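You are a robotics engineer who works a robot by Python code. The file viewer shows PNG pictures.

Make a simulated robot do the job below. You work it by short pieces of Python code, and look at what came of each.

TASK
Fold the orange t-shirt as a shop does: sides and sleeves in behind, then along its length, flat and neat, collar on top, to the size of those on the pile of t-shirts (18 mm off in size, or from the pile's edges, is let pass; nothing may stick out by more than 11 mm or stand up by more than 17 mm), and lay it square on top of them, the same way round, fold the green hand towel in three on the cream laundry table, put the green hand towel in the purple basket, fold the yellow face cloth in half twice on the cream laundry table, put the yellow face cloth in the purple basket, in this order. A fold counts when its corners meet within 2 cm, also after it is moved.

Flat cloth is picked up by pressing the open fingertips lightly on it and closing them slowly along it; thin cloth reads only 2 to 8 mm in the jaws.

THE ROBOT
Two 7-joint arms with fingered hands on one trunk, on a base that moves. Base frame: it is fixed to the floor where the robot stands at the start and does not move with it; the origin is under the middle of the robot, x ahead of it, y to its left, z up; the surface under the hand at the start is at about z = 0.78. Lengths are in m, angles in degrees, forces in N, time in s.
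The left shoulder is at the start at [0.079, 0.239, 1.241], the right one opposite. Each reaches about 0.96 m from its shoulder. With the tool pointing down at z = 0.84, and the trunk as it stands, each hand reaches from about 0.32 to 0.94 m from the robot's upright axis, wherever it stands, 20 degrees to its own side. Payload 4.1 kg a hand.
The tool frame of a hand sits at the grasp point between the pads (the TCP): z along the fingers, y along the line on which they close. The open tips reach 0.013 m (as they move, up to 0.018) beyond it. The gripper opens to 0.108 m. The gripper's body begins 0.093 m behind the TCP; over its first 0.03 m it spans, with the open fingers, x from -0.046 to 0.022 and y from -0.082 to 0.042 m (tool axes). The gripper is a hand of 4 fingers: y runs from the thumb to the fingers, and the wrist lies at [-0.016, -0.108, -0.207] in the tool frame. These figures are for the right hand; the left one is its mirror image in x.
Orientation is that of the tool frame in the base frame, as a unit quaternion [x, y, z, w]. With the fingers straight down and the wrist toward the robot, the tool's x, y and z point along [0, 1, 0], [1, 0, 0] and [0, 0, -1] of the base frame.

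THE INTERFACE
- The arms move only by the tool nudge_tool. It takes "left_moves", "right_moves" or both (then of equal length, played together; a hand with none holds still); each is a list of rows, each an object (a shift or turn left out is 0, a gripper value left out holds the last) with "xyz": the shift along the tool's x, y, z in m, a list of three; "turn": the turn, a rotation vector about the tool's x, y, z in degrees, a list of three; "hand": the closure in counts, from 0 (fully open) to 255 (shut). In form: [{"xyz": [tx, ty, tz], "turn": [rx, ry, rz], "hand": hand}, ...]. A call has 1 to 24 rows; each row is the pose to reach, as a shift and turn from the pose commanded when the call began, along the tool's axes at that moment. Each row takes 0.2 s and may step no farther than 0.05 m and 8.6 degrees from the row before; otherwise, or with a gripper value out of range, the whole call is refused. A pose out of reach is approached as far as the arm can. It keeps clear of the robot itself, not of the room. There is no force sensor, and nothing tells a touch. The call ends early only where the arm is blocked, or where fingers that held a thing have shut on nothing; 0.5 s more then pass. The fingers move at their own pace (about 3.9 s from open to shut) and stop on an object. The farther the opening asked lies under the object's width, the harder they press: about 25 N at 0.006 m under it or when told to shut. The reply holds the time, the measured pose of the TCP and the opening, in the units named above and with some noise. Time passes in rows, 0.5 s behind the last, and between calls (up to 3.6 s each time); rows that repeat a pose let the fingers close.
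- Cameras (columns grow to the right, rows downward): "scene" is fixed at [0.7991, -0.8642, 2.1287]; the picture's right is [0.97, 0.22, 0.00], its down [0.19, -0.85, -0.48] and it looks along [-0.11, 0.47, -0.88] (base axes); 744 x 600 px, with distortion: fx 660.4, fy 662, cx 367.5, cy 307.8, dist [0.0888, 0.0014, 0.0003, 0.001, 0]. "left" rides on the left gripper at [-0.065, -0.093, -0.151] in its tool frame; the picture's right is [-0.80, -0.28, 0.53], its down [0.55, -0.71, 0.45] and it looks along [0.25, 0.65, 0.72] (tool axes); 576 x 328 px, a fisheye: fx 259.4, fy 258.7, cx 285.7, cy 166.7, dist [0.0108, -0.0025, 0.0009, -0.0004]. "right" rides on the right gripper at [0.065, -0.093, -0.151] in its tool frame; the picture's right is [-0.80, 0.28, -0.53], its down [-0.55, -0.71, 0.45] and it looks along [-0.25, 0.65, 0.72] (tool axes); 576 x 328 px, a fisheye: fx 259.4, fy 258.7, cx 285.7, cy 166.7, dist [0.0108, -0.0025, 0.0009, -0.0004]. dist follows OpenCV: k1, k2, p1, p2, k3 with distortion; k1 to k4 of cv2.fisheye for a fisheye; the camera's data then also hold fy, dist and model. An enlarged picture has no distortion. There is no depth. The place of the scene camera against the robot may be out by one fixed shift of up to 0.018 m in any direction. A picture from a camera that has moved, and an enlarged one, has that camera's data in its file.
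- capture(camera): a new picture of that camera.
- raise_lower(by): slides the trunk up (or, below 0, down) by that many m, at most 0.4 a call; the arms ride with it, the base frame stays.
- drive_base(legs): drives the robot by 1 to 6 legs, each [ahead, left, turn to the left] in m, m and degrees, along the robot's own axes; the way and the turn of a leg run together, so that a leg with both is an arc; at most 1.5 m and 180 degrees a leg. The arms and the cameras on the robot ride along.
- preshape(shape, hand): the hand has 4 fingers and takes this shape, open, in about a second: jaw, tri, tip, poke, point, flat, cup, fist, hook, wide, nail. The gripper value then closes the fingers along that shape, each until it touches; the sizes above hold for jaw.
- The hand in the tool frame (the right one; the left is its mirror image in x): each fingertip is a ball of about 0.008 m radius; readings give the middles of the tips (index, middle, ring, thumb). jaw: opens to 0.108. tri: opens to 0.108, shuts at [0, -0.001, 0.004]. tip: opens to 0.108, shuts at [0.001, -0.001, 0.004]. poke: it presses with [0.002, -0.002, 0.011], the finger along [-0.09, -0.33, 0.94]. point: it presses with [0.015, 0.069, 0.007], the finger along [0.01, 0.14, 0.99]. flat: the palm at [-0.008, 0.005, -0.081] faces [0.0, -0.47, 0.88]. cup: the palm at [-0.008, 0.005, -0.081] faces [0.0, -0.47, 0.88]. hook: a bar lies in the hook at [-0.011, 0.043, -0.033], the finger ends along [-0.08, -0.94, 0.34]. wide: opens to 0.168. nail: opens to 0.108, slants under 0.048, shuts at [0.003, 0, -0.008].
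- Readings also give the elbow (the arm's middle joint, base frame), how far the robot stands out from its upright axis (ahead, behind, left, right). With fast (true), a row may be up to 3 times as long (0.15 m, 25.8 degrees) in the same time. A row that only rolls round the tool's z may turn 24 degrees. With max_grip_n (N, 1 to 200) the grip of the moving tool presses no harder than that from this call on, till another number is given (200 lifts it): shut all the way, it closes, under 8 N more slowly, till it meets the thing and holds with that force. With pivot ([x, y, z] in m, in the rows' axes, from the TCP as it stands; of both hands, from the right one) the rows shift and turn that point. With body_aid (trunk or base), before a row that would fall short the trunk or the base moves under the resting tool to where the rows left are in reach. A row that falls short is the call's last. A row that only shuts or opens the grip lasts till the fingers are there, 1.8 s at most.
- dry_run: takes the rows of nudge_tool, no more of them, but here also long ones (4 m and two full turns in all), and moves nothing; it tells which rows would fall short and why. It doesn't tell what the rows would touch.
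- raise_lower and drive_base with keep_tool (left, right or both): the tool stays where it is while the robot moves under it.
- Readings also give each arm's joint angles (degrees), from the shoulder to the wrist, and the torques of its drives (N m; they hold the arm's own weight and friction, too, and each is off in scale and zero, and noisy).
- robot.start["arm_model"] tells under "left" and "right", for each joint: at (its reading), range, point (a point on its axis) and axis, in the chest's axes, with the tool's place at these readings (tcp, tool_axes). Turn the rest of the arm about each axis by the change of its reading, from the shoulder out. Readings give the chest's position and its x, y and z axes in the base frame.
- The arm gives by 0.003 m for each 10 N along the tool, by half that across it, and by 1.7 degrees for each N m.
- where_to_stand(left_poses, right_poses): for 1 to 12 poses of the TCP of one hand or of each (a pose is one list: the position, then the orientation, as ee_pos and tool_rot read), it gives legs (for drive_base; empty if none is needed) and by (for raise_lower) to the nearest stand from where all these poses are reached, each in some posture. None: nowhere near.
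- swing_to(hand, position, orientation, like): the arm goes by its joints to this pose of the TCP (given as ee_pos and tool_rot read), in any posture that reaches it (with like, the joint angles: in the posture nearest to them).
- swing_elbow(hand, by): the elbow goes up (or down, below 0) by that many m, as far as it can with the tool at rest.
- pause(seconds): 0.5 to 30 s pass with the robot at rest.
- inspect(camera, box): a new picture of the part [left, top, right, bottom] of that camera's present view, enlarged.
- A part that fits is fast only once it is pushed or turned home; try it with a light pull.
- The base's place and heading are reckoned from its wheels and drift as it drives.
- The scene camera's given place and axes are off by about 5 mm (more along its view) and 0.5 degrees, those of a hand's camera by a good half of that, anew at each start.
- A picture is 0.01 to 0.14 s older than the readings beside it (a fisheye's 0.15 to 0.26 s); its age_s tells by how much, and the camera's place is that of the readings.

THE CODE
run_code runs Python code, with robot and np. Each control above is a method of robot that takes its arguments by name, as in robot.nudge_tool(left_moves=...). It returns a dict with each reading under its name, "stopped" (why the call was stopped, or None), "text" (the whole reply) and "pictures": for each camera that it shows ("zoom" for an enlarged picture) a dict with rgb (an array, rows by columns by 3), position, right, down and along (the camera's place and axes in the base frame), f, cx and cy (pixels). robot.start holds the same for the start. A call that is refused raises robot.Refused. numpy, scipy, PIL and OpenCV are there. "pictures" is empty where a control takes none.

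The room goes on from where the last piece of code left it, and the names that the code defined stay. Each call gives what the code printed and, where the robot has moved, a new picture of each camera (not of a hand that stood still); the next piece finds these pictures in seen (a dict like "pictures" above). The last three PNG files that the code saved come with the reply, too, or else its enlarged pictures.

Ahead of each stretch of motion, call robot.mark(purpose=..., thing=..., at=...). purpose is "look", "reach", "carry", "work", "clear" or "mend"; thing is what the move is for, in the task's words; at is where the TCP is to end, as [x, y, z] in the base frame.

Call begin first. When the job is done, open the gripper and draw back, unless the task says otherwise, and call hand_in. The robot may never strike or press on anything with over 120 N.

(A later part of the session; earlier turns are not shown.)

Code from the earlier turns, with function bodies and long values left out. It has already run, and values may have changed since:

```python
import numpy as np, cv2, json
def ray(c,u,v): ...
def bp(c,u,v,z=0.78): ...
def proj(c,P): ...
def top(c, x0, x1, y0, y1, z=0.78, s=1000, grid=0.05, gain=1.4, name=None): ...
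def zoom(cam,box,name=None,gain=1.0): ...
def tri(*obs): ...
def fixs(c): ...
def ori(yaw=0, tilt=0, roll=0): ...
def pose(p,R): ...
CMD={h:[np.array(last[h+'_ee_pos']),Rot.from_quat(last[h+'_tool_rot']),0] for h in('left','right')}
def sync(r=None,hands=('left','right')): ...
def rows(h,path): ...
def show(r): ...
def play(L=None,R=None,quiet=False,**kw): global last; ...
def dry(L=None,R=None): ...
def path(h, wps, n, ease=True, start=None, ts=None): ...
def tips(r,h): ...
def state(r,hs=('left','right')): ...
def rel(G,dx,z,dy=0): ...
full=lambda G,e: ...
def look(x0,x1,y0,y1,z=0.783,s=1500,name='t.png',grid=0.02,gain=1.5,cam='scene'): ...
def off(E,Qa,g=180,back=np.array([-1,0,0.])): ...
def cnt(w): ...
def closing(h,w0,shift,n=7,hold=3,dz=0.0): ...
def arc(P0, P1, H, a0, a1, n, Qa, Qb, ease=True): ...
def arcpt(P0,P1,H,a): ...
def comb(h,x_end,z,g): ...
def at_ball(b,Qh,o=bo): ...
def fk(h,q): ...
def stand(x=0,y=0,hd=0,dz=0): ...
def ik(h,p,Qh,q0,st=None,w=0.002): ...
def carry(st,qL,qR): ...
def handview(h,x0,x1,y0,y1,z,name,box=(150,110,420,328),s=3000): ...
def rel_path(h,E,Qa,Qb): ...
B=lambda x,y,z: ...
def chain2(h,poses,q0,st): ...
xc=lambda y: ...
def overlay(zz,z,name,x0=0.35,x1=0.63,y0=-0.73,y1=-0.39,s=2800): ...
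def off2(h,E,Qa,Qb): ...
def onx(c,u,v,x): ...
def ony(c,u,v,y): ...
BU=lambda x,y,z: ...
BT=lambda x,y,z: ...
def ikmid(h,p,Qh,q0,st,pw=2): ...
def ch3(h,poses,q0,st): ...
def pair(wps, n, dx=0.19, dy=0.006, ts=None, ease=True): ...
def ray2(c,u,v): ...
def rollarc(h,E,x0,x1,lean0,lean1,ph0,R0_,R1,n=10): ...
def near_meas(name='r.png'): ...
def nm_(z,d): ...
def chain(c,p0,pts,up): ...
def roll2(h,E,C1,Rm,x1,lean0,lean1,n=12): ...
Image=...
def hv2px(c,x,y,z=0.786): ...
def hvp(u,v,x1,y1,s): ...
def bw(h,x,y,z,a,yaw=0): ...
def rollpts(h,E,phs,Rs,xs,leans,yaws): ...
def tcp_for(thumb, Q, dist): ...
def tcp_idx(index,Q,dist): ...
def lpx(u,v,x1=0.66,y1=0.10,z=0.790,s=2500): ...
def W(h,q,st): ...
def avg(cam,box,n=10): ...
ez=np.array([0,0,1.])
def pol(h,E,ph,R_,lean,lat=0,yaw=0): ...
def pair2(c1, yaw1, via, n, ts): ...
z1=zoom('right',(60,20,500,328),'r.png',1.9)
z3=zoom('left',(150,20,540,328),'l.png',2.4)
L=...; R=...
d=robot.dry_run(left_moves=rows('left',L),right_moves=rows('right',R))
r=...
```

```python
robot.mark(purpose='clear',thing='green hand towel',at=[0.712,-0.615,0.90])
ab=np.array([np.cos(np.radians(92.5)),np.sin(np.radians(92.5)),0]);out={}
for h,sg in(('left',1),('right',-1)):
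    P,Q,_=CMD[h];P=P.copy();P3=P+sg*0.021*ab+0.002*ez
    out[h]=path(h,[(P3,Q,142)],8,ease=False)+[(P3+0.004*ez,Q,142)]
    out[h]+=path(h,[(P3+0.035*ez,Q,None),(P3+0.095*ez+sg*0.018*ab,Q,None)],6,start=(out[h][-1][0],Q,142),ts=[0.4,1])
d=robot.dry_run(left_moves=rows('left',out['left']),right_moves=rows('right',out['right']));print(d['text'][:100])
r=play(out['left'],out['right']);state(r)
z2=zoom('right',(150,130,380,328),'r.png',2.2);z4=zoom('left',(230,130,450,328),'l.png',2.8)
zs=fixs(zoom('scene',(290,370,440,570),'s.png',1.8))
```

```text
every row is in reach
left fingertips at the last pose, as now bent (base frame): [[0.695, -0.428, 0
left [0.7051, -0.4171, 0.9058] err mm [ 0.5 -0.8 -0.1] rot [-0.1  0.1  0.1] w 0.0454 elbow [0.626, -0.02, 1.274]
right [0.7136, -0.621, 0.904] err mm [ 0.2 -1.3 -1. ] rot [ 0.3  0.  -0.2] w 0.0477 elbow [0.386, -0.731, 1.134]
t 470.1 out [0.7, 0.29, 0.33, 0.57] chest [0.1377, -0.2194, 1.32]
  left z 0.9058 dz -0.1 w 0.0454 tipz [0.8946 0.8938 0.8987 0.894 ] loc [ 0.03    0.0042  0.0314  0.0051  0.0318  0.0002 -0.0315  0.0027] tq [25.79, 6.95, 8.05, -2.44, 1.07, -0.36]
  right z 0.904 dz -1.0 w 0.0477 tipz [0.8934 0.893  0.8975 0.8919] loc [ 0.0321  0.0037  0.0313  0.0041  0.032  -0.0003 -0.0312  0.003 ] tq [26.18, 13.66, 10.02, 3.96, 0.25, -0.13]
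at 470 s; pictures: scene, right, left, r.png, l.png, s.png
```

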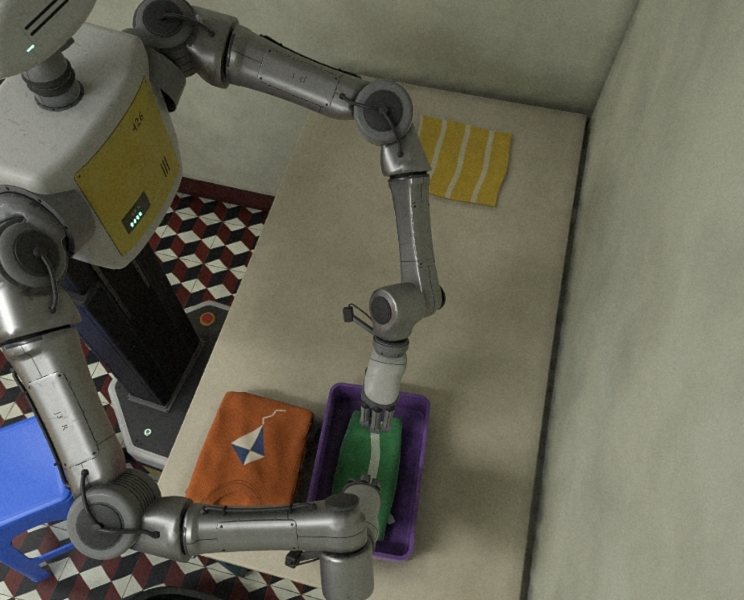

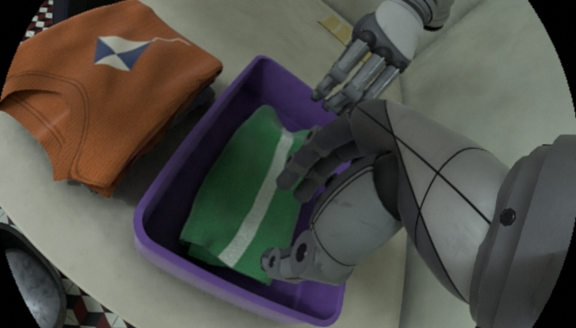

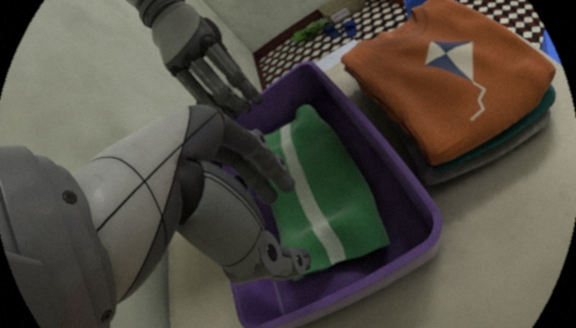

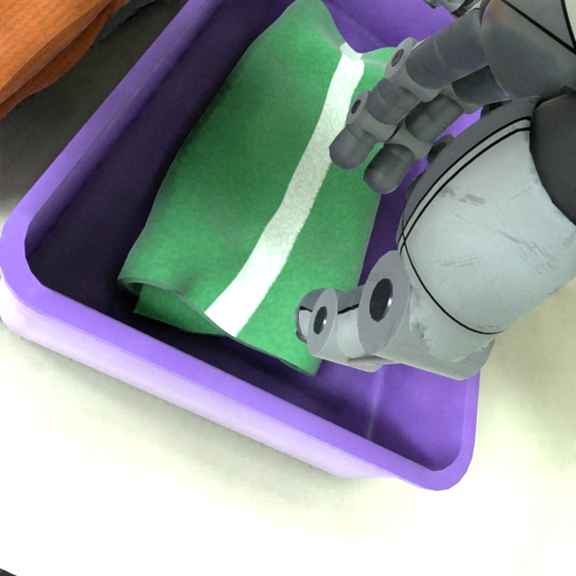

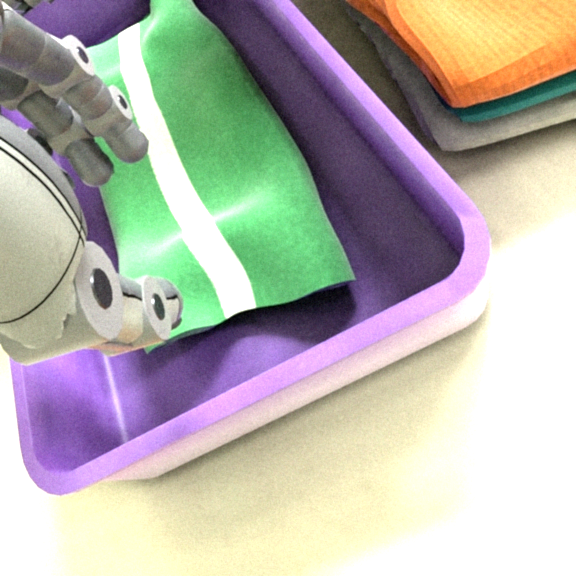

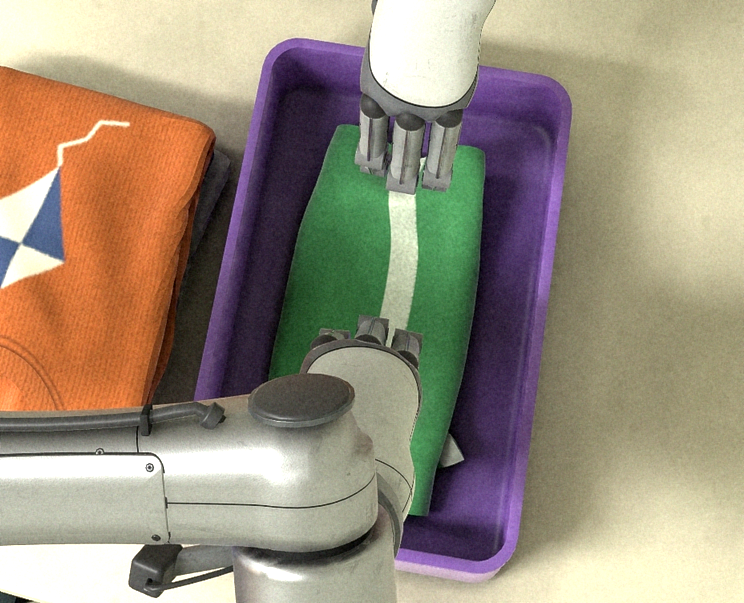

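```python
def sv(z,name,g,gam=1.0): Image.fromarray(np.clip(255*(np.clip(z['rgb']*g,0,255)/255)**gam,0,255).astype(np.uint8)).save(name)
z2=avg('right',(170,205,300,300),6);sv(z2,'r.png',2.6,0.7)
z4=avg('left',(280,200,400,300),8);sv(z4,'l.png',3.0,0.7)
zs=fixs(avg('scene',(355,490,405,555),6));sv(zs,'s.png',2.0,0.8)
```

```text
at 470 s; pictures: r.png, l.png, s.png
```

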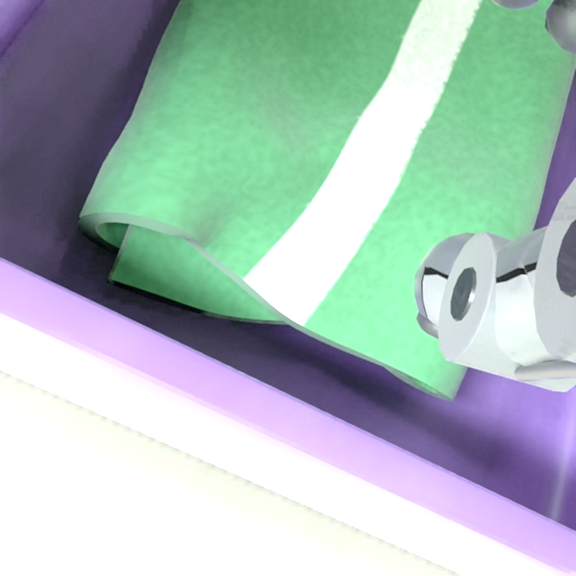

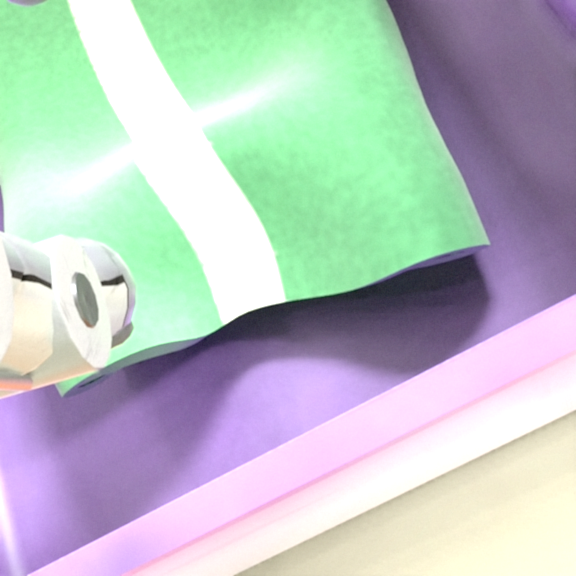

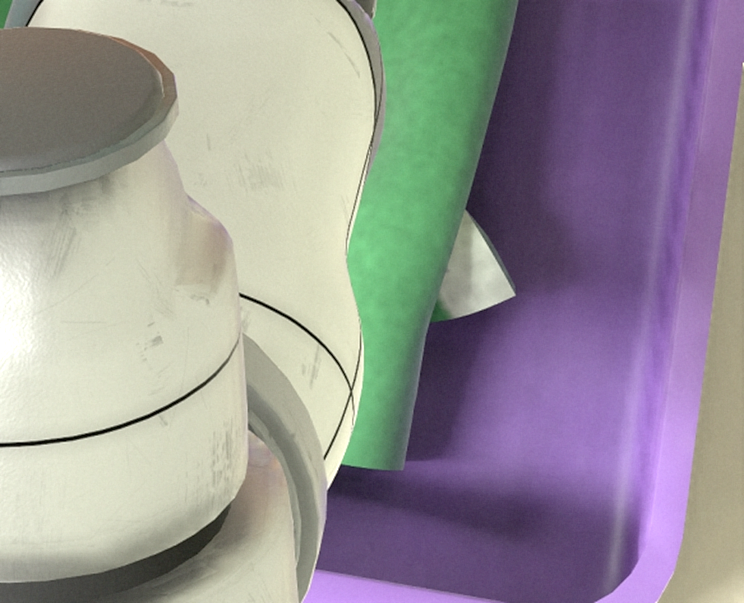

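```python
z5=avg('left',(255,90,335,170),6);sv(z5,'l.png',3.0,0.7)
z6=avg('right',(235,90,335,170),6);sv(z6,'r.png',2.6,0.7)
zs2=fixs(avg('scene',(335,395,415,450),6));sv(zs2,'s.png',2.0,0.8)
```

```text
at 470 s; pictures: l.png, r.png, s.png
```

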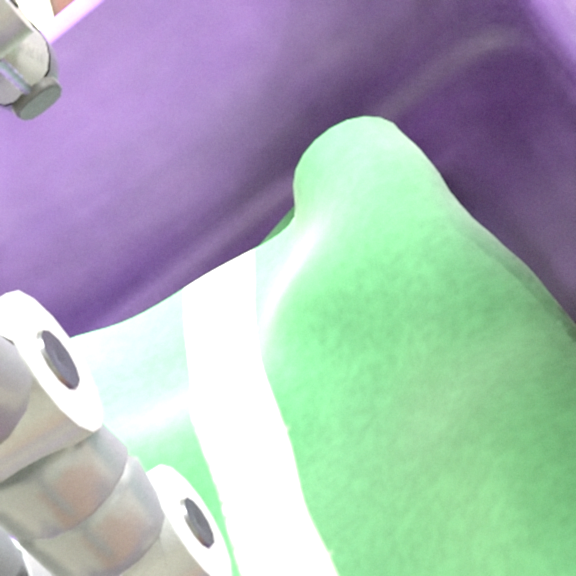

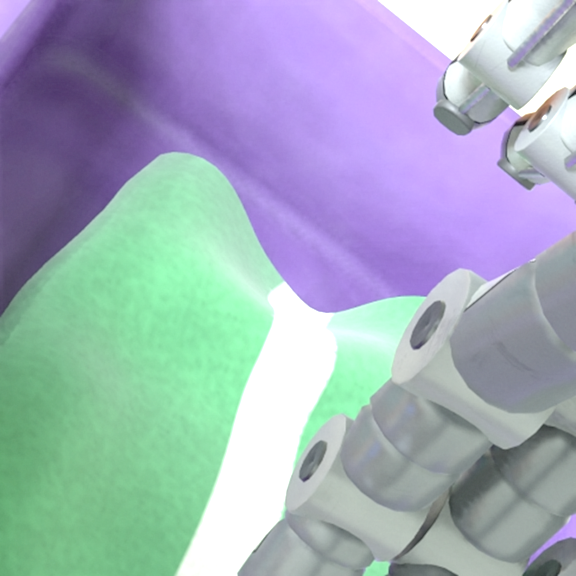

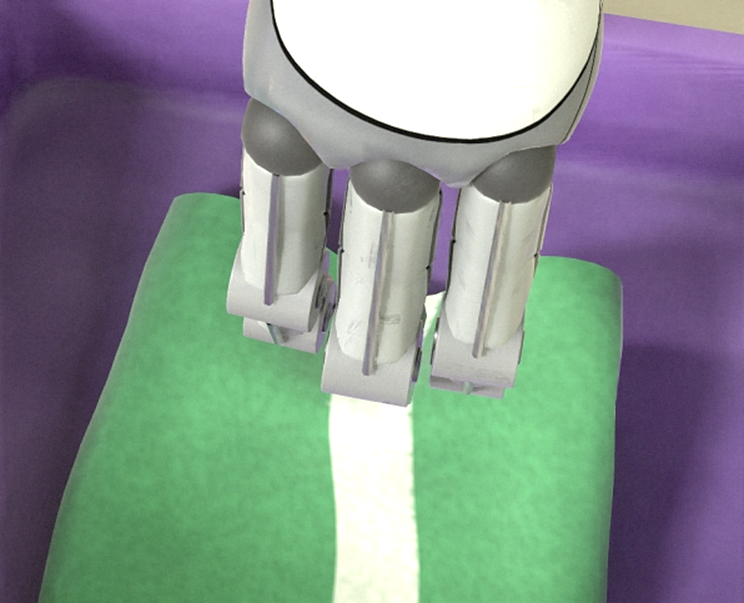

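```python
print('-y: st3a',tri((z2,246,278),(z5,256,247)),'st3b',tri((z2,307,326),(z5,184,288)))
print('-y: fold top',tri((z2,100,212),(z5,372,117)))
print('-y: crest',tri((z2,452,398),(zs,404,470)))
print('-y: A corner',np.round(bp(zs,516,295,0.786),3),np.round(bp(zs,516,295,0.795),3), 'A edge at crest',np.round(bp(zs,468,209,0.79),3))
print('-y: B corner',np.round(bp(z2,110,281,0.79),3))
print('+y: st3a',tri((z4,285,302),(z6,284,282)),'st3b',tri((z4,223,323),(z6,331,313)))
print('+y: fold',tri((z4,487,243),(z6,178,153)),tri((z4,487,243),(zs2,180,196)))
print('+y: crest',tri((z4,64,395),(zs2,615,272)))
print('mid st3a',tri((z2,413,5),(z5,338,572)))
print(z2['position'],z4['position'])
```

```text
-y: st3a (array([ 0.7055, -0.6355,  0.8009]), array([0.0007, 0.0007])) st3b (array([ 0.7251, -0.6382,  0.8009]), array([0.0009, 0.0009]))
-y: fold top (array([ 0.6672, -0.6414,  0.8074]), array([0.0004, 0.0004]))
-y: crest (array([ 0.7731, -0.6378,  0.798 ]), array([0.0035, 0.0035]))
-y: A corner [ 0.789 -0.6    0.786] [ 0.789 -0.602  0.795] A edge at crest [ 0.776 -0.586  0.79 ]
-y: B corner [ 0.679 -0.648  0.79 ]
+y: st3a (array([ 0.7054, -0.4057,  0.7974]), array([0.0001, 0.0001])) st3b (array([ 0.7211, -0.4067,  0.7997]), array([0.0001, 0.0001]))
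+y: fold (array([ 0.6588, -0.397 ,  0.8032]), array([0.0021, 0.0021])) (array([ 0.6587, -0.4005,  0.791 ]), array([0.001, 0.001]))
+y: crest (array([ 0.761 , -0.4032,  0.8124]), array([0.0004, 0.0004]))
mid st3a (array([ 0.7128, -0.5381,  0.8033]), array([0.0003, 0.0003]))
[ 0.6522 -0.7223  1.0514] [ 0.6354 -0.3213  1.0534]
at 470 s; pictures: none, as the robot has not moved
```

```python
nm_(z2,dict(foldout=(80,222,0.797),Bc=(110,281,0.788),Bc2=(128,225,0.792),crest=(452,398,0.80),floor_x=(556,510,0.785)))
nm_(zs,dict(floor1=(620,480,0.786),floor2=(662,170,0.786),rim_in1=(640,520,0.854),rim_in2=(712,50,0.854),crest_a=(513,30,0.80),crest_b=(468,209,0.805),crest_c=(430,322,0.805)))
nm_(zs2,dict(c1=(620,300,0.81),c2=(608,590,0.805),floor_y=(600,205,0.786),floor_y0=(120,90,0.786)))
zs3=fixs(avg('scene',(380,410,420,470),8));sv(zs3,'s.png',2.5,0.7)
z7=avg('left',(225,230,325,320),8);sv(z7,'l.png',3.2,0.7)
```

```text
foldout [ 0.665 -0.642  0.797] [ 0.665 -0.643  0.801]
Bc [ 0.679 -0.648  0.788] [ 0.679 -0.649  0.792]
Bc2 [ 0.675 -0.636  0.792] [ 0.675 -0.637  0.796]
crest [ 0.771 -0.635  0.8  ] [ 0.769 -0.636  0.804]
floor_x [ 0.82  -0.642  0.785] [ 0.818 -0.643  0.789]
floor1 [ 0.817 -0.631  0.786] [ 0.817 -0.632  0.79 ]
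floor2 [ 0.814 -0.568  0.786] [ 0.814 -0.569  0.79 ]
rim_in1 [ 0.822 -0.65   0.854] [ 0.821 -0.65   0.858]
rim_in2 [ 0.818 -0.558  0.854] [ 0.818 -0.559  0.858]
crest_a [ 0.778 -0.55   0.8  ] [ 0.778 -0.551  0.804]
crest_b [ 0.776 -0.589  0.805] [ 0.776 -0.59   0.809]
crest_c [ 0.773 -0.613  0.805] [ 0.774 -0.614  0.809]
c1 [ 0.763 -0.409  0.81 ] [ 0.763 -0.41   0.814]
c2 [ 0.773 -0.473  0.805] [ 0.773 -0.474  0.809]
floor_y [ 0.753 -0.379  0.786] [ 0.754 -0.381  0.79 ]
floor_y0 [ 0.64  -0.376  0.786] [ 0.64  -0.378  0.79 ]
at 470 s; pictures: s.png, l.png
```

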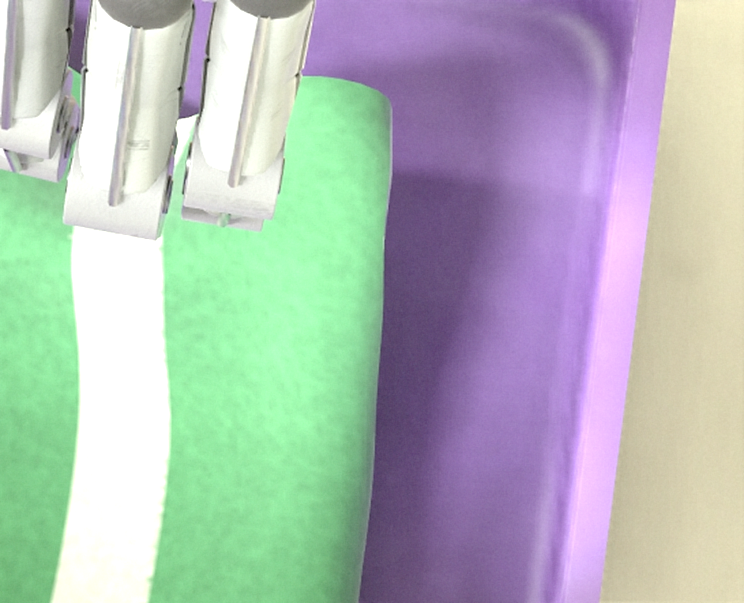

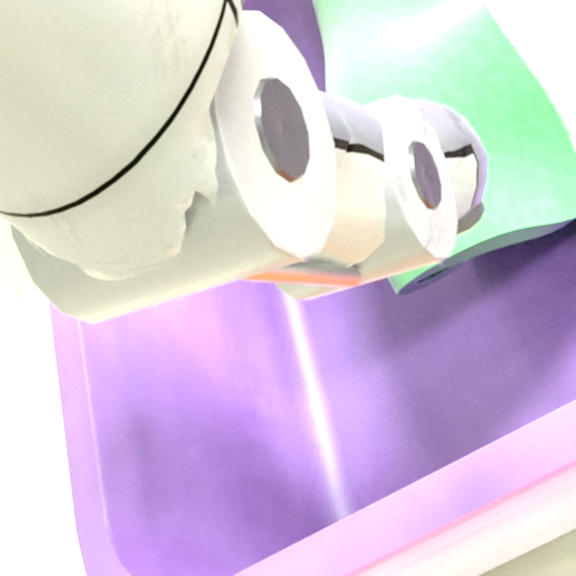

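```python
nm_(z2,dict(rim_a=(380,440,0.854),rim_b=(576,535,0.854)))
def tcp_th(T,Q,d): return np.array(T)-Q.apply([-0.005,-d/2,0.0025])
Qt=ori(110,11);dT=0.115
T0=np.array([0.7835,-0.5955,0.7935])
P0=tcp_th(T0,Qt,dT);print(P0)
robot.mark(purpose='mend',thing='green hand towel',at=[float(x) for x in np.round(P0,3)])
R=path('right',[(P0+[0.001,-0.004,0.075],ori(106,8),60),(P0+[0.002,0,0.028],Qt,22)],11,ts=[0.6,1])
d=robot.dry_run(right_moves=rows('right',R));print(d['text'][:300])
if 'every row' in d['text']:
    r=play(None,R);state(r,('right',));print(tips(r,'right'))
    z2=avg('right',(200,180,340,328),3);sv(z2,'r.png',2.6,0.7)
    zs=fixs(zoom('scene',(340,440,440,570),'s.png',1.8))
```

```text
rim_a [ 0.734 -0.668  0.854] [ 0.732 -0.669  0.858]
rim_b [ 0.783 -0.665  0.854] [ 0.78  -0.666  0.858]
[ 0.7597 -0.5446  0.8069]
right hand would fall short: row 10, 11 (row 10: the arm is stretched; short by 0.004 m and 0.0 degrees; the last pose is in reach with the trunk moved by -0.05 m; with body_aid the robot looks for a place from which the rows are in reach)
right fingertips at the last pose, as now bent (base frame):
at 470 s; pictures: scene
```

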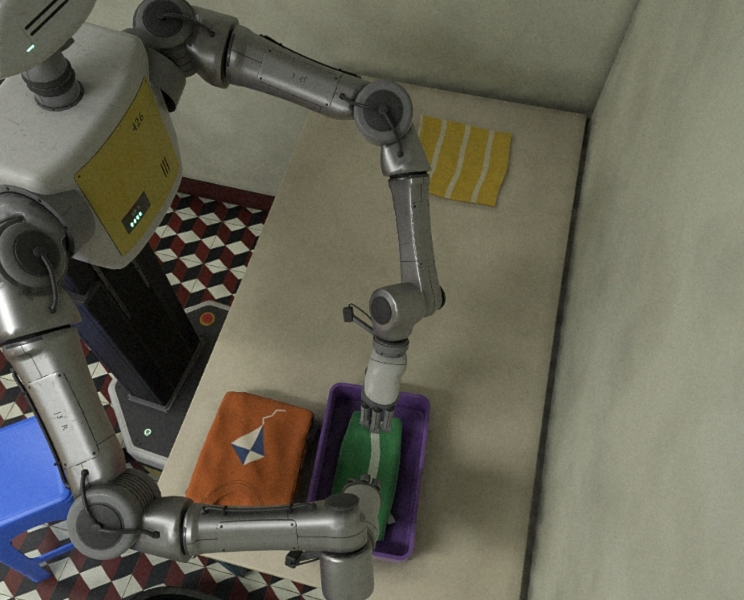

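```python
r=robot.raise_lower(by=-0.08,keep_tool='both');last=r;sync(r);show(r)
Qt=ori(106,11);P0=tcp_th(T0,Qt,dT)
R=path('right',[(P0+[0.001,-0.004,0.075],ori(103,8),60),(P0+[0.002,0,0.028],Qt,22)],11,ts=[0.6,1])
T1=np.array([0.777,-0.633,0.7935]);P1=tcp_th(T1,Qt,dT)
d=robot.dry_run(right_moves=rows('right',R+[(P0,Qt,22),(P1,Qt,22)]));print(d['text'][:300])
if 'every row' in d['text']:
    r=play(None,R);state(r,('right',));print(tips(r,'right'),r['right_joint angles'])
    z2=avg('right',(200,180,340,328),3);sv(z2,'r.png',2.6,0.7)
    zs=fixs(zoom('scene',(340,440,440,570),'s.png',1.8))
```

```text
left [0.7048, -0.4175, 0.906] err mm [0. 0. 0.] rot [0. 0. 0.] w 0.0454 elbow [0.633, -0.012, 1.262]
right [0.7135, -0.6209, 0.9045] err mm [0. 0. 0.] rot [0. 0. 0.] w 0.0477 elbow [0.386, -0.752, 1.089]
t 472.0 out [0.71, 0.29, 0.34, 0.59] chest [0.1375, -0.2193, 1.2418]
every row is in reach
right fingertips at the last pose, as now bent (base frame): [[0.74, -0.552, 0.809], [0.757, -0.547, 0.809], [0.775, -0.543, 0.813], [0.768, -0.61, 0.798]]
left [0.7052, -0.417, 0.9056] err mm [ 0.4  0.5 -0.4] rot [0. 0. 0.] w 0.0454 elbow [0.633, -0.012, 1.262]
right [0.7659, -0.5435, 0.8343] err mm [ 0.6 -0.4 -0.6] rot [-0.   0.3  0.1] w 0.0995 elbow [0.479, -0.65, 1.078]
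t 475.1 out [0.79, 0.29, 0.34, 0.47] chest [0.1381, -0.2188, 1.2418]
  right z 0.8343 dz -0.6 w 0.0995 tipz [0.833  0.8337 0.8374 0.8122] loc [ 0.0565  0.0042  0.0577  0.0037  0.0573 -0.0003 -0.0569  0.0032] tq [31.98, 10.6, 7.95, 4.74, 0.48, -0.34]
[[ 0.742  -0.4918  0.841 ]
 [ 0.7585 -0.486   0.8417]
 [ 0.7763 -0.482   0.8454]
 [ 0.7879 -0.5947  0.8202]] [51.3, 34.3, -30.5, 52.9, 98.5, -98.1, -94.6]
at 475 s; pictures: scene, right, r.png, s.png
```

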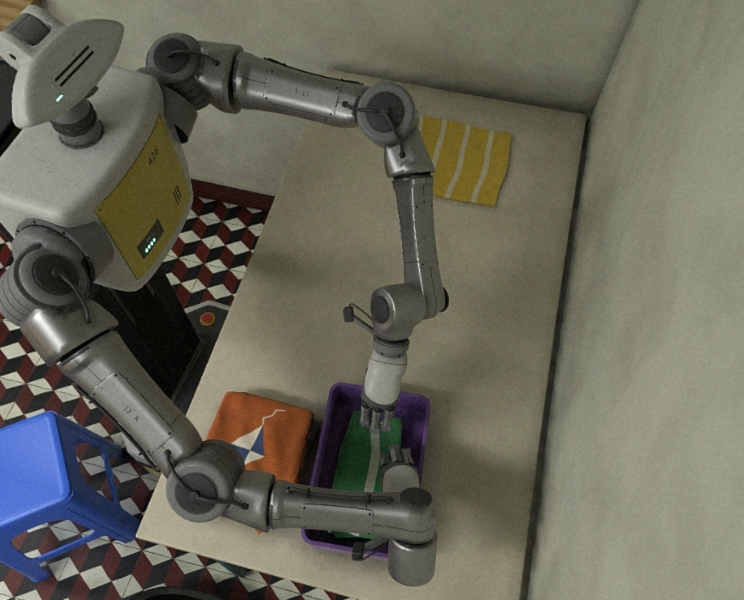

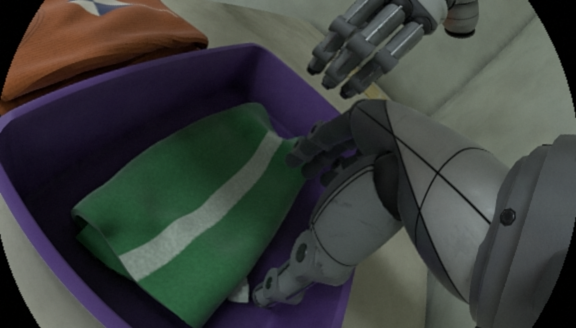

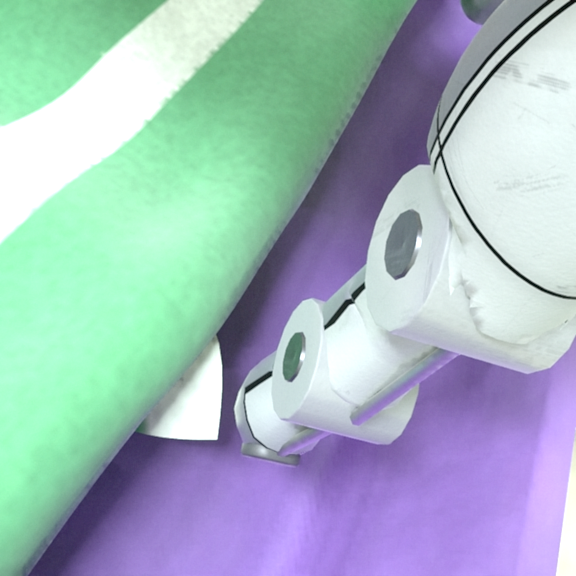

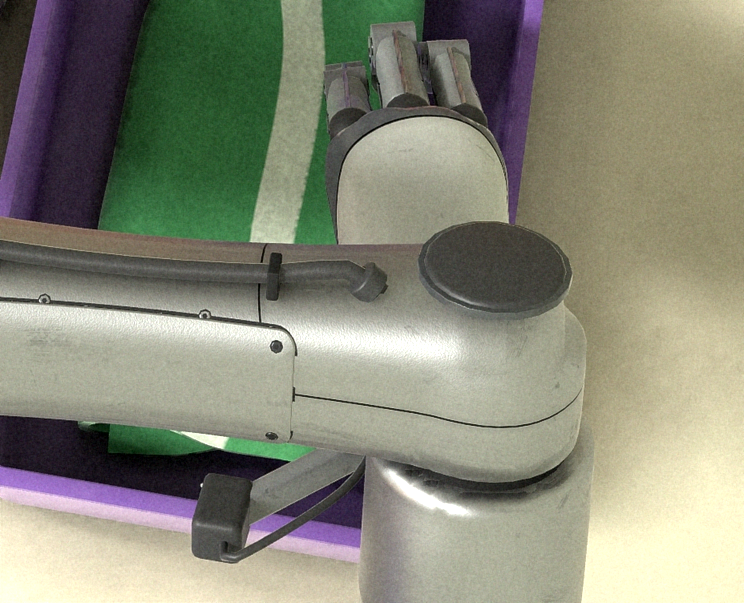

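```python
nm_(z2,dict(c=(217,439,0.787),e1=(218,335,0.79),e2=(140,433,0.787),crest=(22,575,0.80)))
cA=bp(z2,217,439,0.787)
oth=np.array(last['right_fingertips'][3])
T0=np.array([cA[0]-0.0055,cA[1]+0.003,0.7935]);P0=T0-Qt.apply(oth)
R=path('right',[(P0+[0.003,0,0.010],Qt,None),(P0,Qt,None)],4,ts=[0.6,1])
r=play(None,R);state(r,('right',));print(tips(r,'right'))
z2=avg('right',(200,180,340,328),3);sv(z2,'r.png',2.6,0.7)
```

```text
c [ 0.792 -0.59   0.787] [ 0.791 -0.592  0.791]
e1 [ 0.779 -0.575  0.79 ] [ 0.778 -0.577  0.794]
e2 [ 0.777 -0.6    0.787] [ 0.776 -0.601  0.791]
crest [ 0.771 -0.633  0.8  ] [ 0.77  -0.634  0.804]
left [0.7051, -0.4171, 0.9057] err mm [ 0.3  0.4 -0.3] rot [0. 0. 0.] w 0.0454 elbow [0.633, -0.012, 1.262]
right [0.7652, -0.536, 0.8073] err mm [ 0.8 -0.2 -0.2] rot [0.1 0.2 0.1] w 0.0995 elbow [0.483, -0.636, 1.07]
t 476.3 out [0.79, 0.29, 0.34, 0.46] chest [0.1381, -0.2188, 1.2418]
  right z 0.8073 dz -0.2 w 0.0995 tipz [0.8061 0.8068 0.8106 0.7851] loc [ 0.0565  0.0042  0.0577  0.0037  0.0573 -0.0003 -0.0569  0.0032] tq [30.99, 11.35, 7.4, 4.86, 0.42, -0.35]
[[ 0.7413 -0.4844  0.8141]
 [ 0.7578 -0.4785  0.8148]
 [ 0.7756 -0.4746  0.8186]
 [ 0.7872 -0.5871  0.7931]]
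at 476 s; pictures: scene, right, r.png
```

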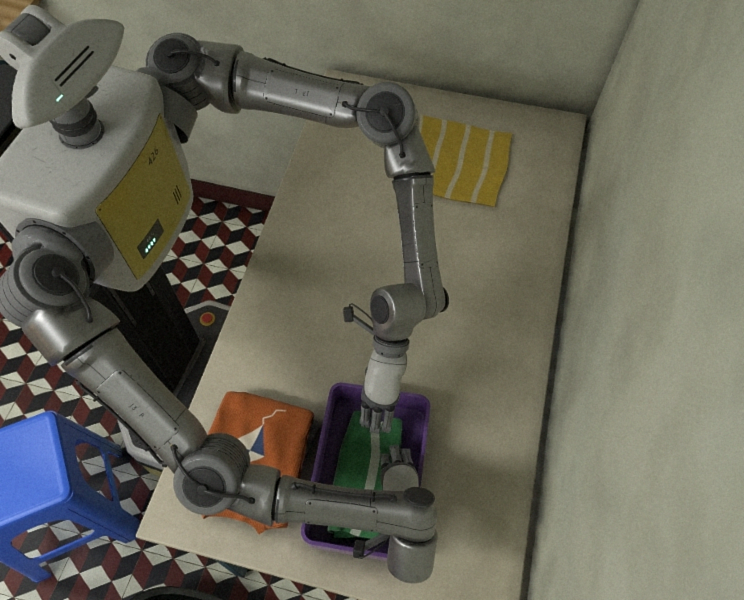

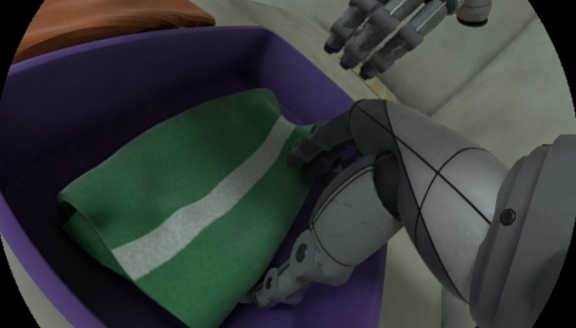

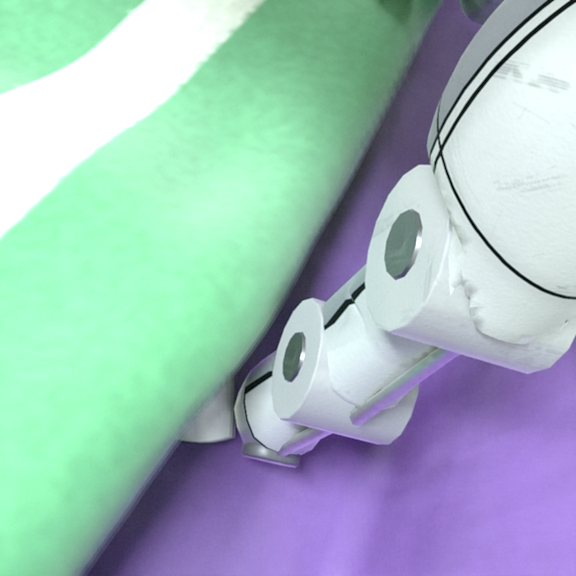

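```python
for z in (0.78,0.783,0.787,0.791,0.795,0.80): print(z,np.round(bp(z2,233,438,z),4),np.round(bp(z2,180,440,z),4))
print(cA,z2['position']);print(proj(z2,[tips(last,'right')[3],tips(last,'right')[3]-[0,0,0.008]]))
z3=avg('right',(232,268,292,326),6);sv(z3,'r.png',2.2,0.8)
```

```text
0.78 [ 0.7875 -0.5904  0.78  ] [ 0.7789 -0.5973  0.78  ]
0.783 [ 0.7866 -0.5919  0.783 ] [ 0.7781 -0.5987  0.783 ]
0.787 [ 0.7853 -0.5939  0.787 ] [ 0.777  -0.6005  0.787 ]
0.791 [ 0.784 -0.596  0.791] [ 0.776  -0.6024  0.791 ]
0.795 [ 0.7827 -0.598   0.795 ] [ 0.7749 -0.6042  0.795 ]
0.8 [ 0.7811 -0.6006  0.8   ] [ 0.7735 -0.6066  0.8   ]
[ 0.7919 -0.59    0.787 ] [ 0.7367 -0.6705  0.9373]
[[275.4897 403.69  ]
 [253.5637 414.8414]]
at 476 s; pictures: r.png
```

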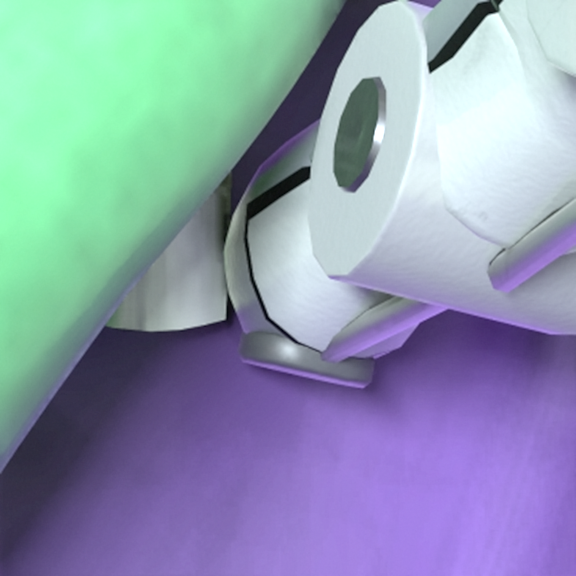

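```python
T0=np.array([0.7805,-0.5945,0.7905]);P0=T0-Qt.apply(oth)
Pc=CMD['right'][0].copy()
R=path('right',[(Pc+[0.002,0,0.022],Qt,None),(P0+[0.002,0,0.024],Qt,None),(P0+[0.0005,0,0.010],Qt,None),(P0,Qt,None)],9,ts=[0.3,0.5,0.75,1],ease=False)
r=play(None,R);state(r,('right',));print(tips(r,'right'))
z3=avg('right',(222,258,302,328),4);sv(z3,'r.png',2.2,0.8)
```

```text
left [0.7047, -0.4168, 0.9058] err mm [-0.1  0.7 -0.2] rot [0. 0. 0.] w 0.0454 elbow [0.633, -0.012, 1.261]
right [0.7595, -0.543, 0.8071] err mm [1.  0.3 2.6] rot [-0.5  0.   0.1] w 0.097 elbow [0.476, -0.643, 1.066]
t 478.7 out [0.78, 0.29, 0.34, 0.47] chest [0.1371, -0.2183, 1.2419]
  right z 0.8071 dz 2.6 w 0.097 tipz [0.8054 0.806  0.8098 0.7873] loc [ 0.0565  0.0042  0.0577  0.0037  0.0573 -0.0003 -0.0568  0.0014] tq [26.04, 10.36, 5.53, 3.38, 0.15, 0.08]
[[ 0.7356 -0.4913  0.8134]
 [ 0.7521 -0.4854  0.814 ]
 [ 0.7699 -0.4814  0.8178]
 [ 0.7821 -0.5943  0.7953]]
at 479 s; pictures: scene, right, r.png
```

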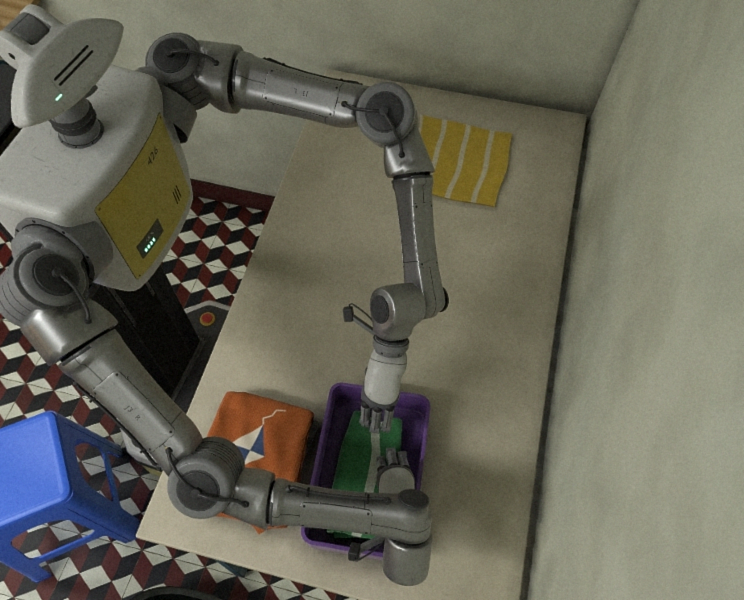

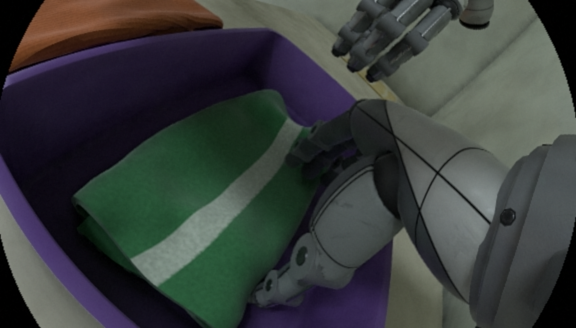

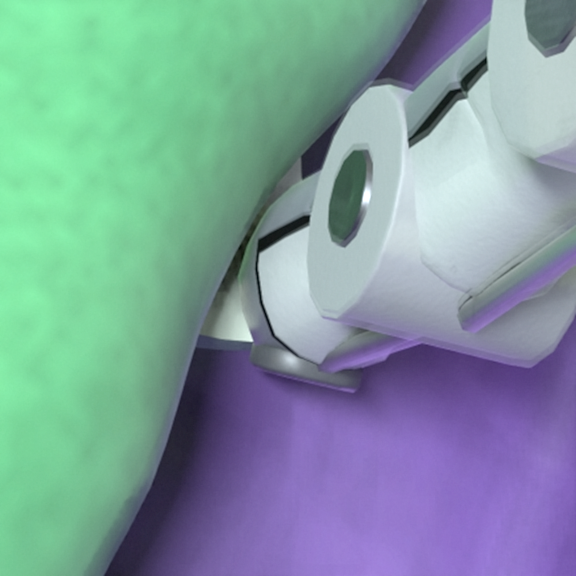

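```python
Pa=P0+[0,0,0.0022];Pb=Pa+[-0.006,-0.041,0]
R=path('right',[(Pa,Qt,None),(Pb,Qt,None)],8,ts=[0.12,1],ease=False)
r=play(None,R);state(r,('right',));print(tips(r,'right'))
z3=avg('right',(90,120,330,328),3);sv(z3,'r.png',2.6,0.7)
z5=avg('left',(225,90,345,200),4);sv(z5,'l.png',3.0,0.7)
```

```text
left [0.7051, -0.417, 0.9056] err mm [ 0.3  0.5 -0.4] rot [0. 0. 0.] w 0.0454 elbow [0.633, -0.012, 1.262]
right [0.7535, -0.5841, 0.8078] err mm [1.  0.2 1.1] rot [-0.3 -0.1  0.2] w 0.0976 elbow [0.477, -0.652, 1.076]
t 480.7 out [0.78, 0.29, 0.34, 0.48] chest [0.1378, -0.2187, 1.2418]
  right z 0.8078 dz 1.1 w 0.0976 tipz [0.8061 0.8069 0.8107 0.7872] loc [ 0.0565  0.0042  0.057   0.0035  0.0573 -0.0003 -0.0591  0.0017] tq [28.83, 12.16, 6.74, 3.99, 0.27, -0.52]
[[ 0.7295 -0.5324  0.8141]
 [ 0.7462 -0.5272  0.8149]
 [ 0.7638 -0.5226  0.8187]
 [ 0.7762 -0.6377  0.7952]]
at 481 s; pictures: scene, right, r.png, l.png
```

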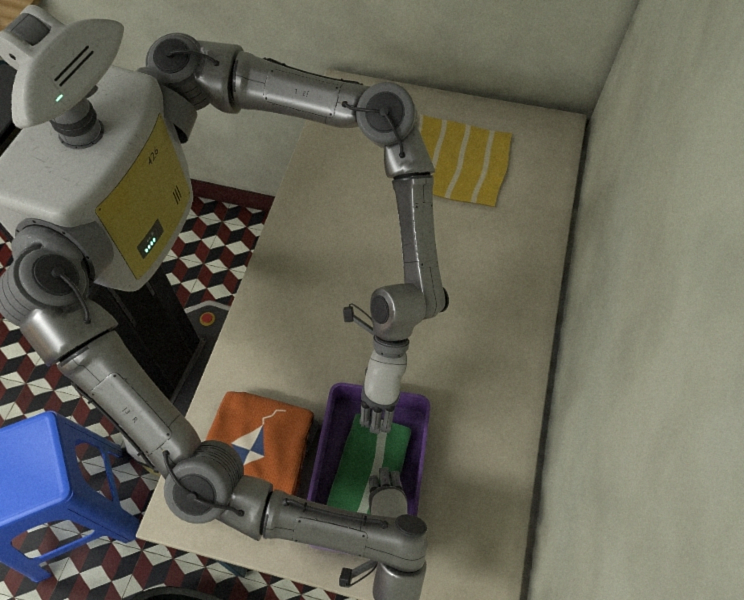

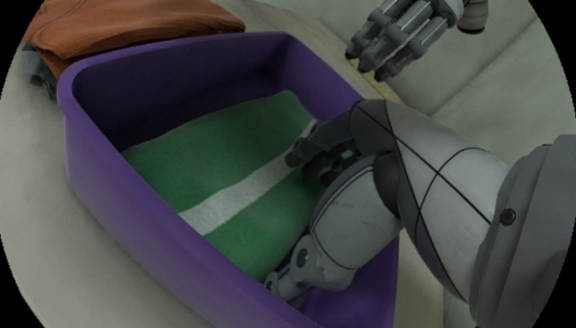

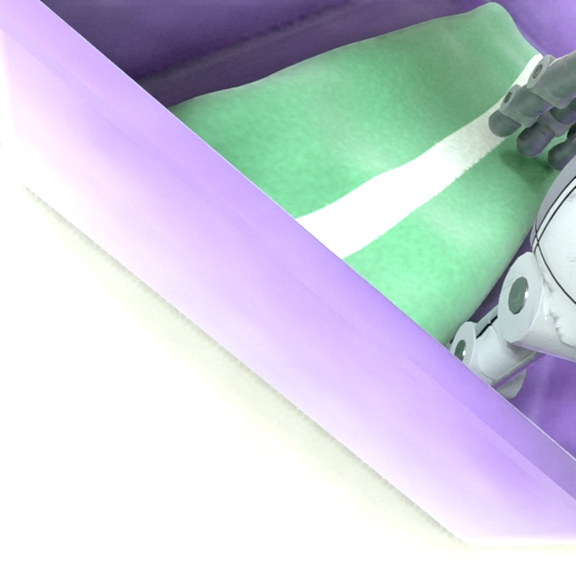

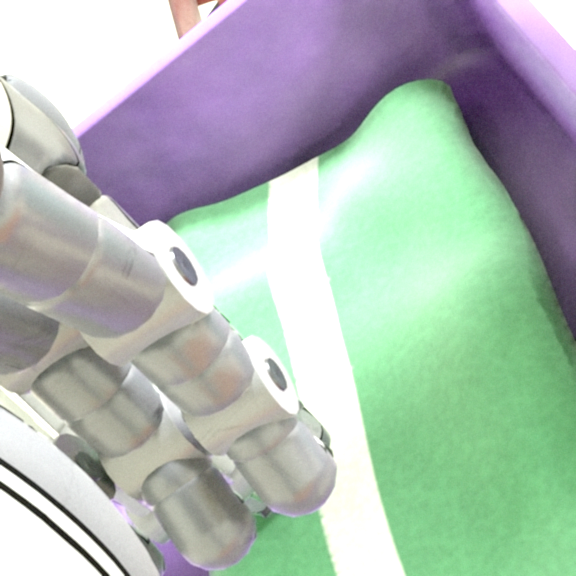

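```python
z4=avg('left',(230,90,420,310),4);sv(z4,'l.png',3.0,0.7)
zs=fixs(avg('scene',(300,380,440,560),3));sv(zs,'s.png',2.2,0.75)
print('-y st3a',np.round(bp(z5,320,157,0.80),3),'st3b',np.round(bp(z5,268,182,0.80),3),'fold',np.round(bp(z5,430,80,0.806),3))
```

```text
-y st3a [ 0.698 -0.65   0.8  ] st3b [ 0.719 -0.655  0.8  ] fold [ 0.653 -0.642  0.806]
at 481 s; pictures: l.png, s.png
```

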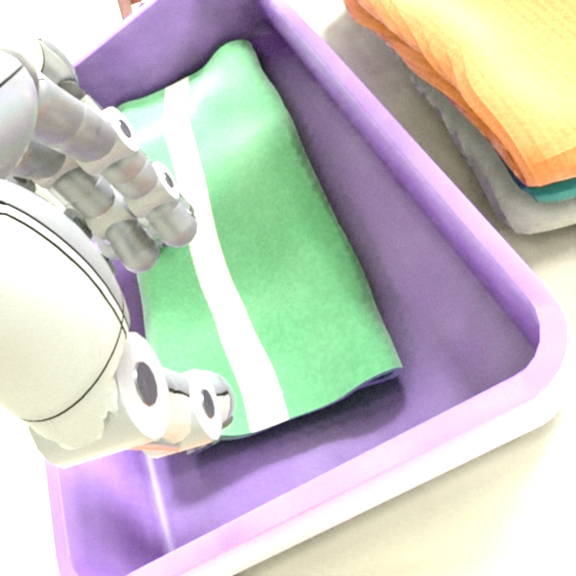

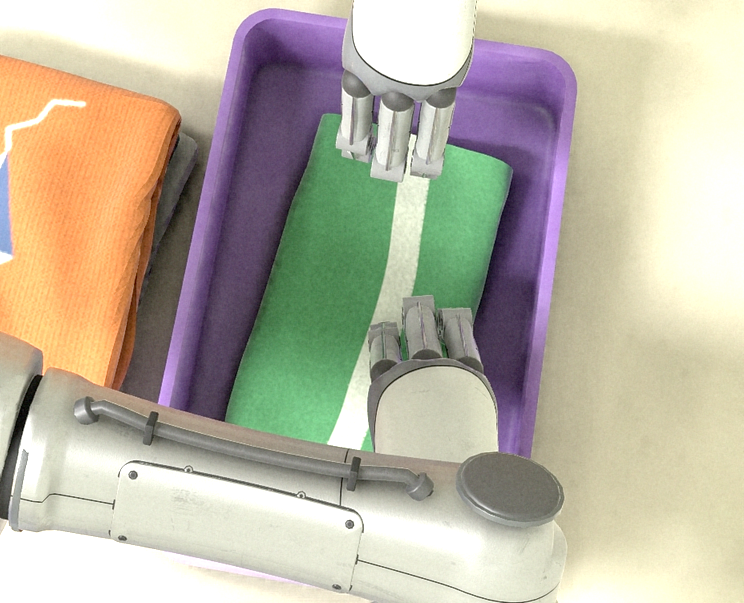

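```python
z6=avg('right',(275,80,365,190),6);sv(z6,'r.png',2.6,0.7)
z7=avg('left',(270,215,390,305),10);sv(z7,'l.png',3.2,0.65)
zs2=fixs(avg('scene',(345,400,420,470),8));sv(zs2,'s.png',2.3,0.75)
```

```text
at 481 s; pictures: r.png, l.png, s.png
```

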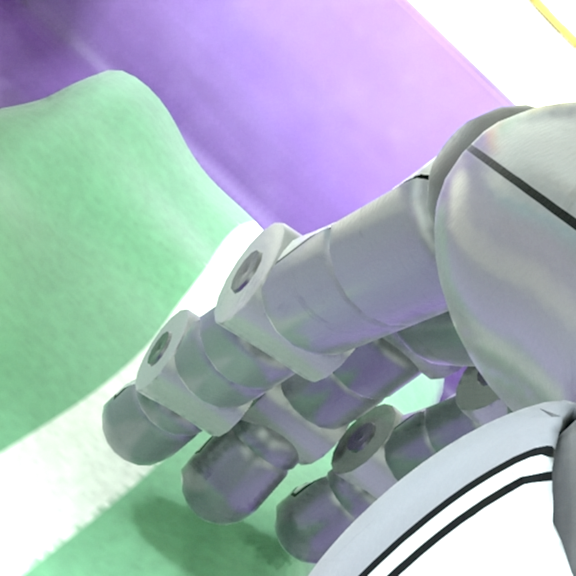

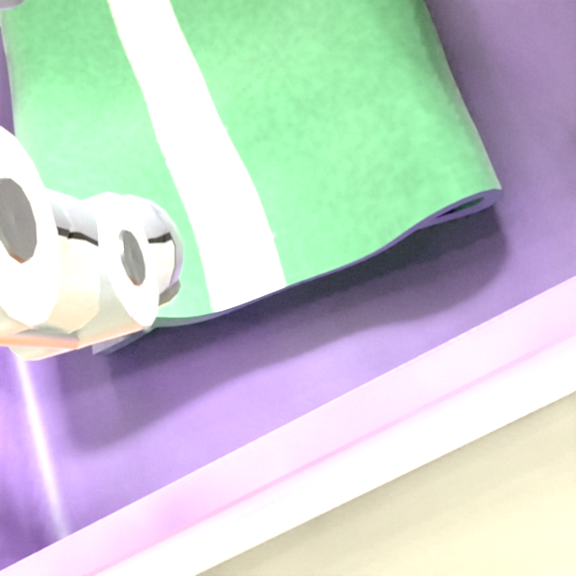

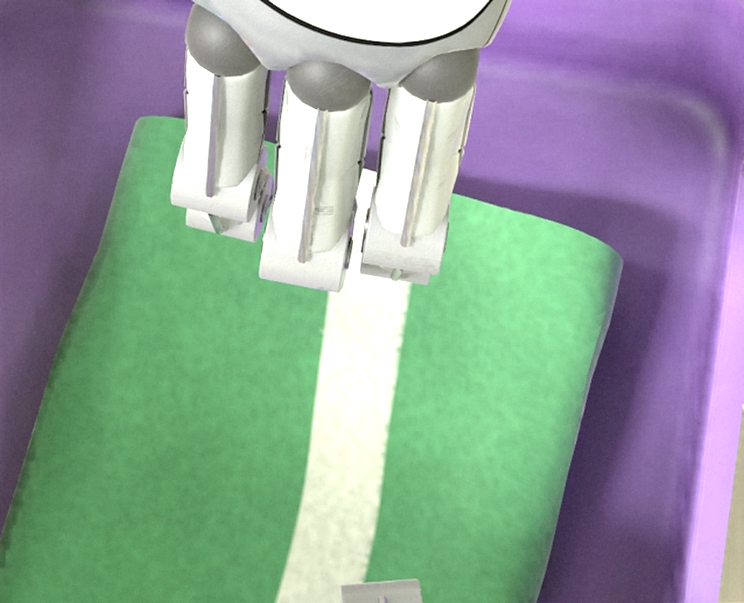

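```python
nm_(z7,dict(Ac=(97,350,0.787),fold=(499,193,0.795),st3a=(287,286,0.797),st3b=(212,312,0.797)))
nm_(zs2,dict(crest=(621,262,0.80),fold=(137,119,0.797),st3a=(375,172,0.797),crest_mid=(535,600,0.80)))
print('fold',tri((z7,495,189),(z6,115,70)),'st3a',tri((z7,287,286),(z6,248,219)))
print(tips(last,'left'))
```

```text
Ac [ 0.778 -0.414  0.787] [ 0.776 -0.412  0.791]
fold [ 0.664 -0.404  0.795] [ 0.663 -0.403  0.799]
st3a [ 0.718 -0.405  0.797] [ 0.717 -0.403  0.801]
st3b [ 0.739 -0.407  0.797] [ 0.737 -0.405  0.801]
crest [ 0.785 -0.418  0.8  ] [ 0.785 -0.419  0.804]
fold [ 0.664 -0.408  0.797] [ 0.664 -0.409  0.801]
st3a [ 0.723 -0.408  0.797] [ 0.723 -0.409  0.801]
crest_mid [ 0.781 -0.502  0.8  ] [ 0.781 -0.503  0.804]
fold (array([ 0.6634, -0.4028,  0.8027]), array([0., 0.])) st3a (array([ 0.7164, -0.4039,  0.7998]), array([0.0009, 0.0009]))
[[ 0.6984 -0.4474  0.9024]
 [ 0.7165 -0.4481  0.9015]
 [ 0.7346 -0.4475  0.9064]
 [ 0.7061 -0.3855  0.9018]]
at 481 s; pictures: none, as the robot has not moved
```

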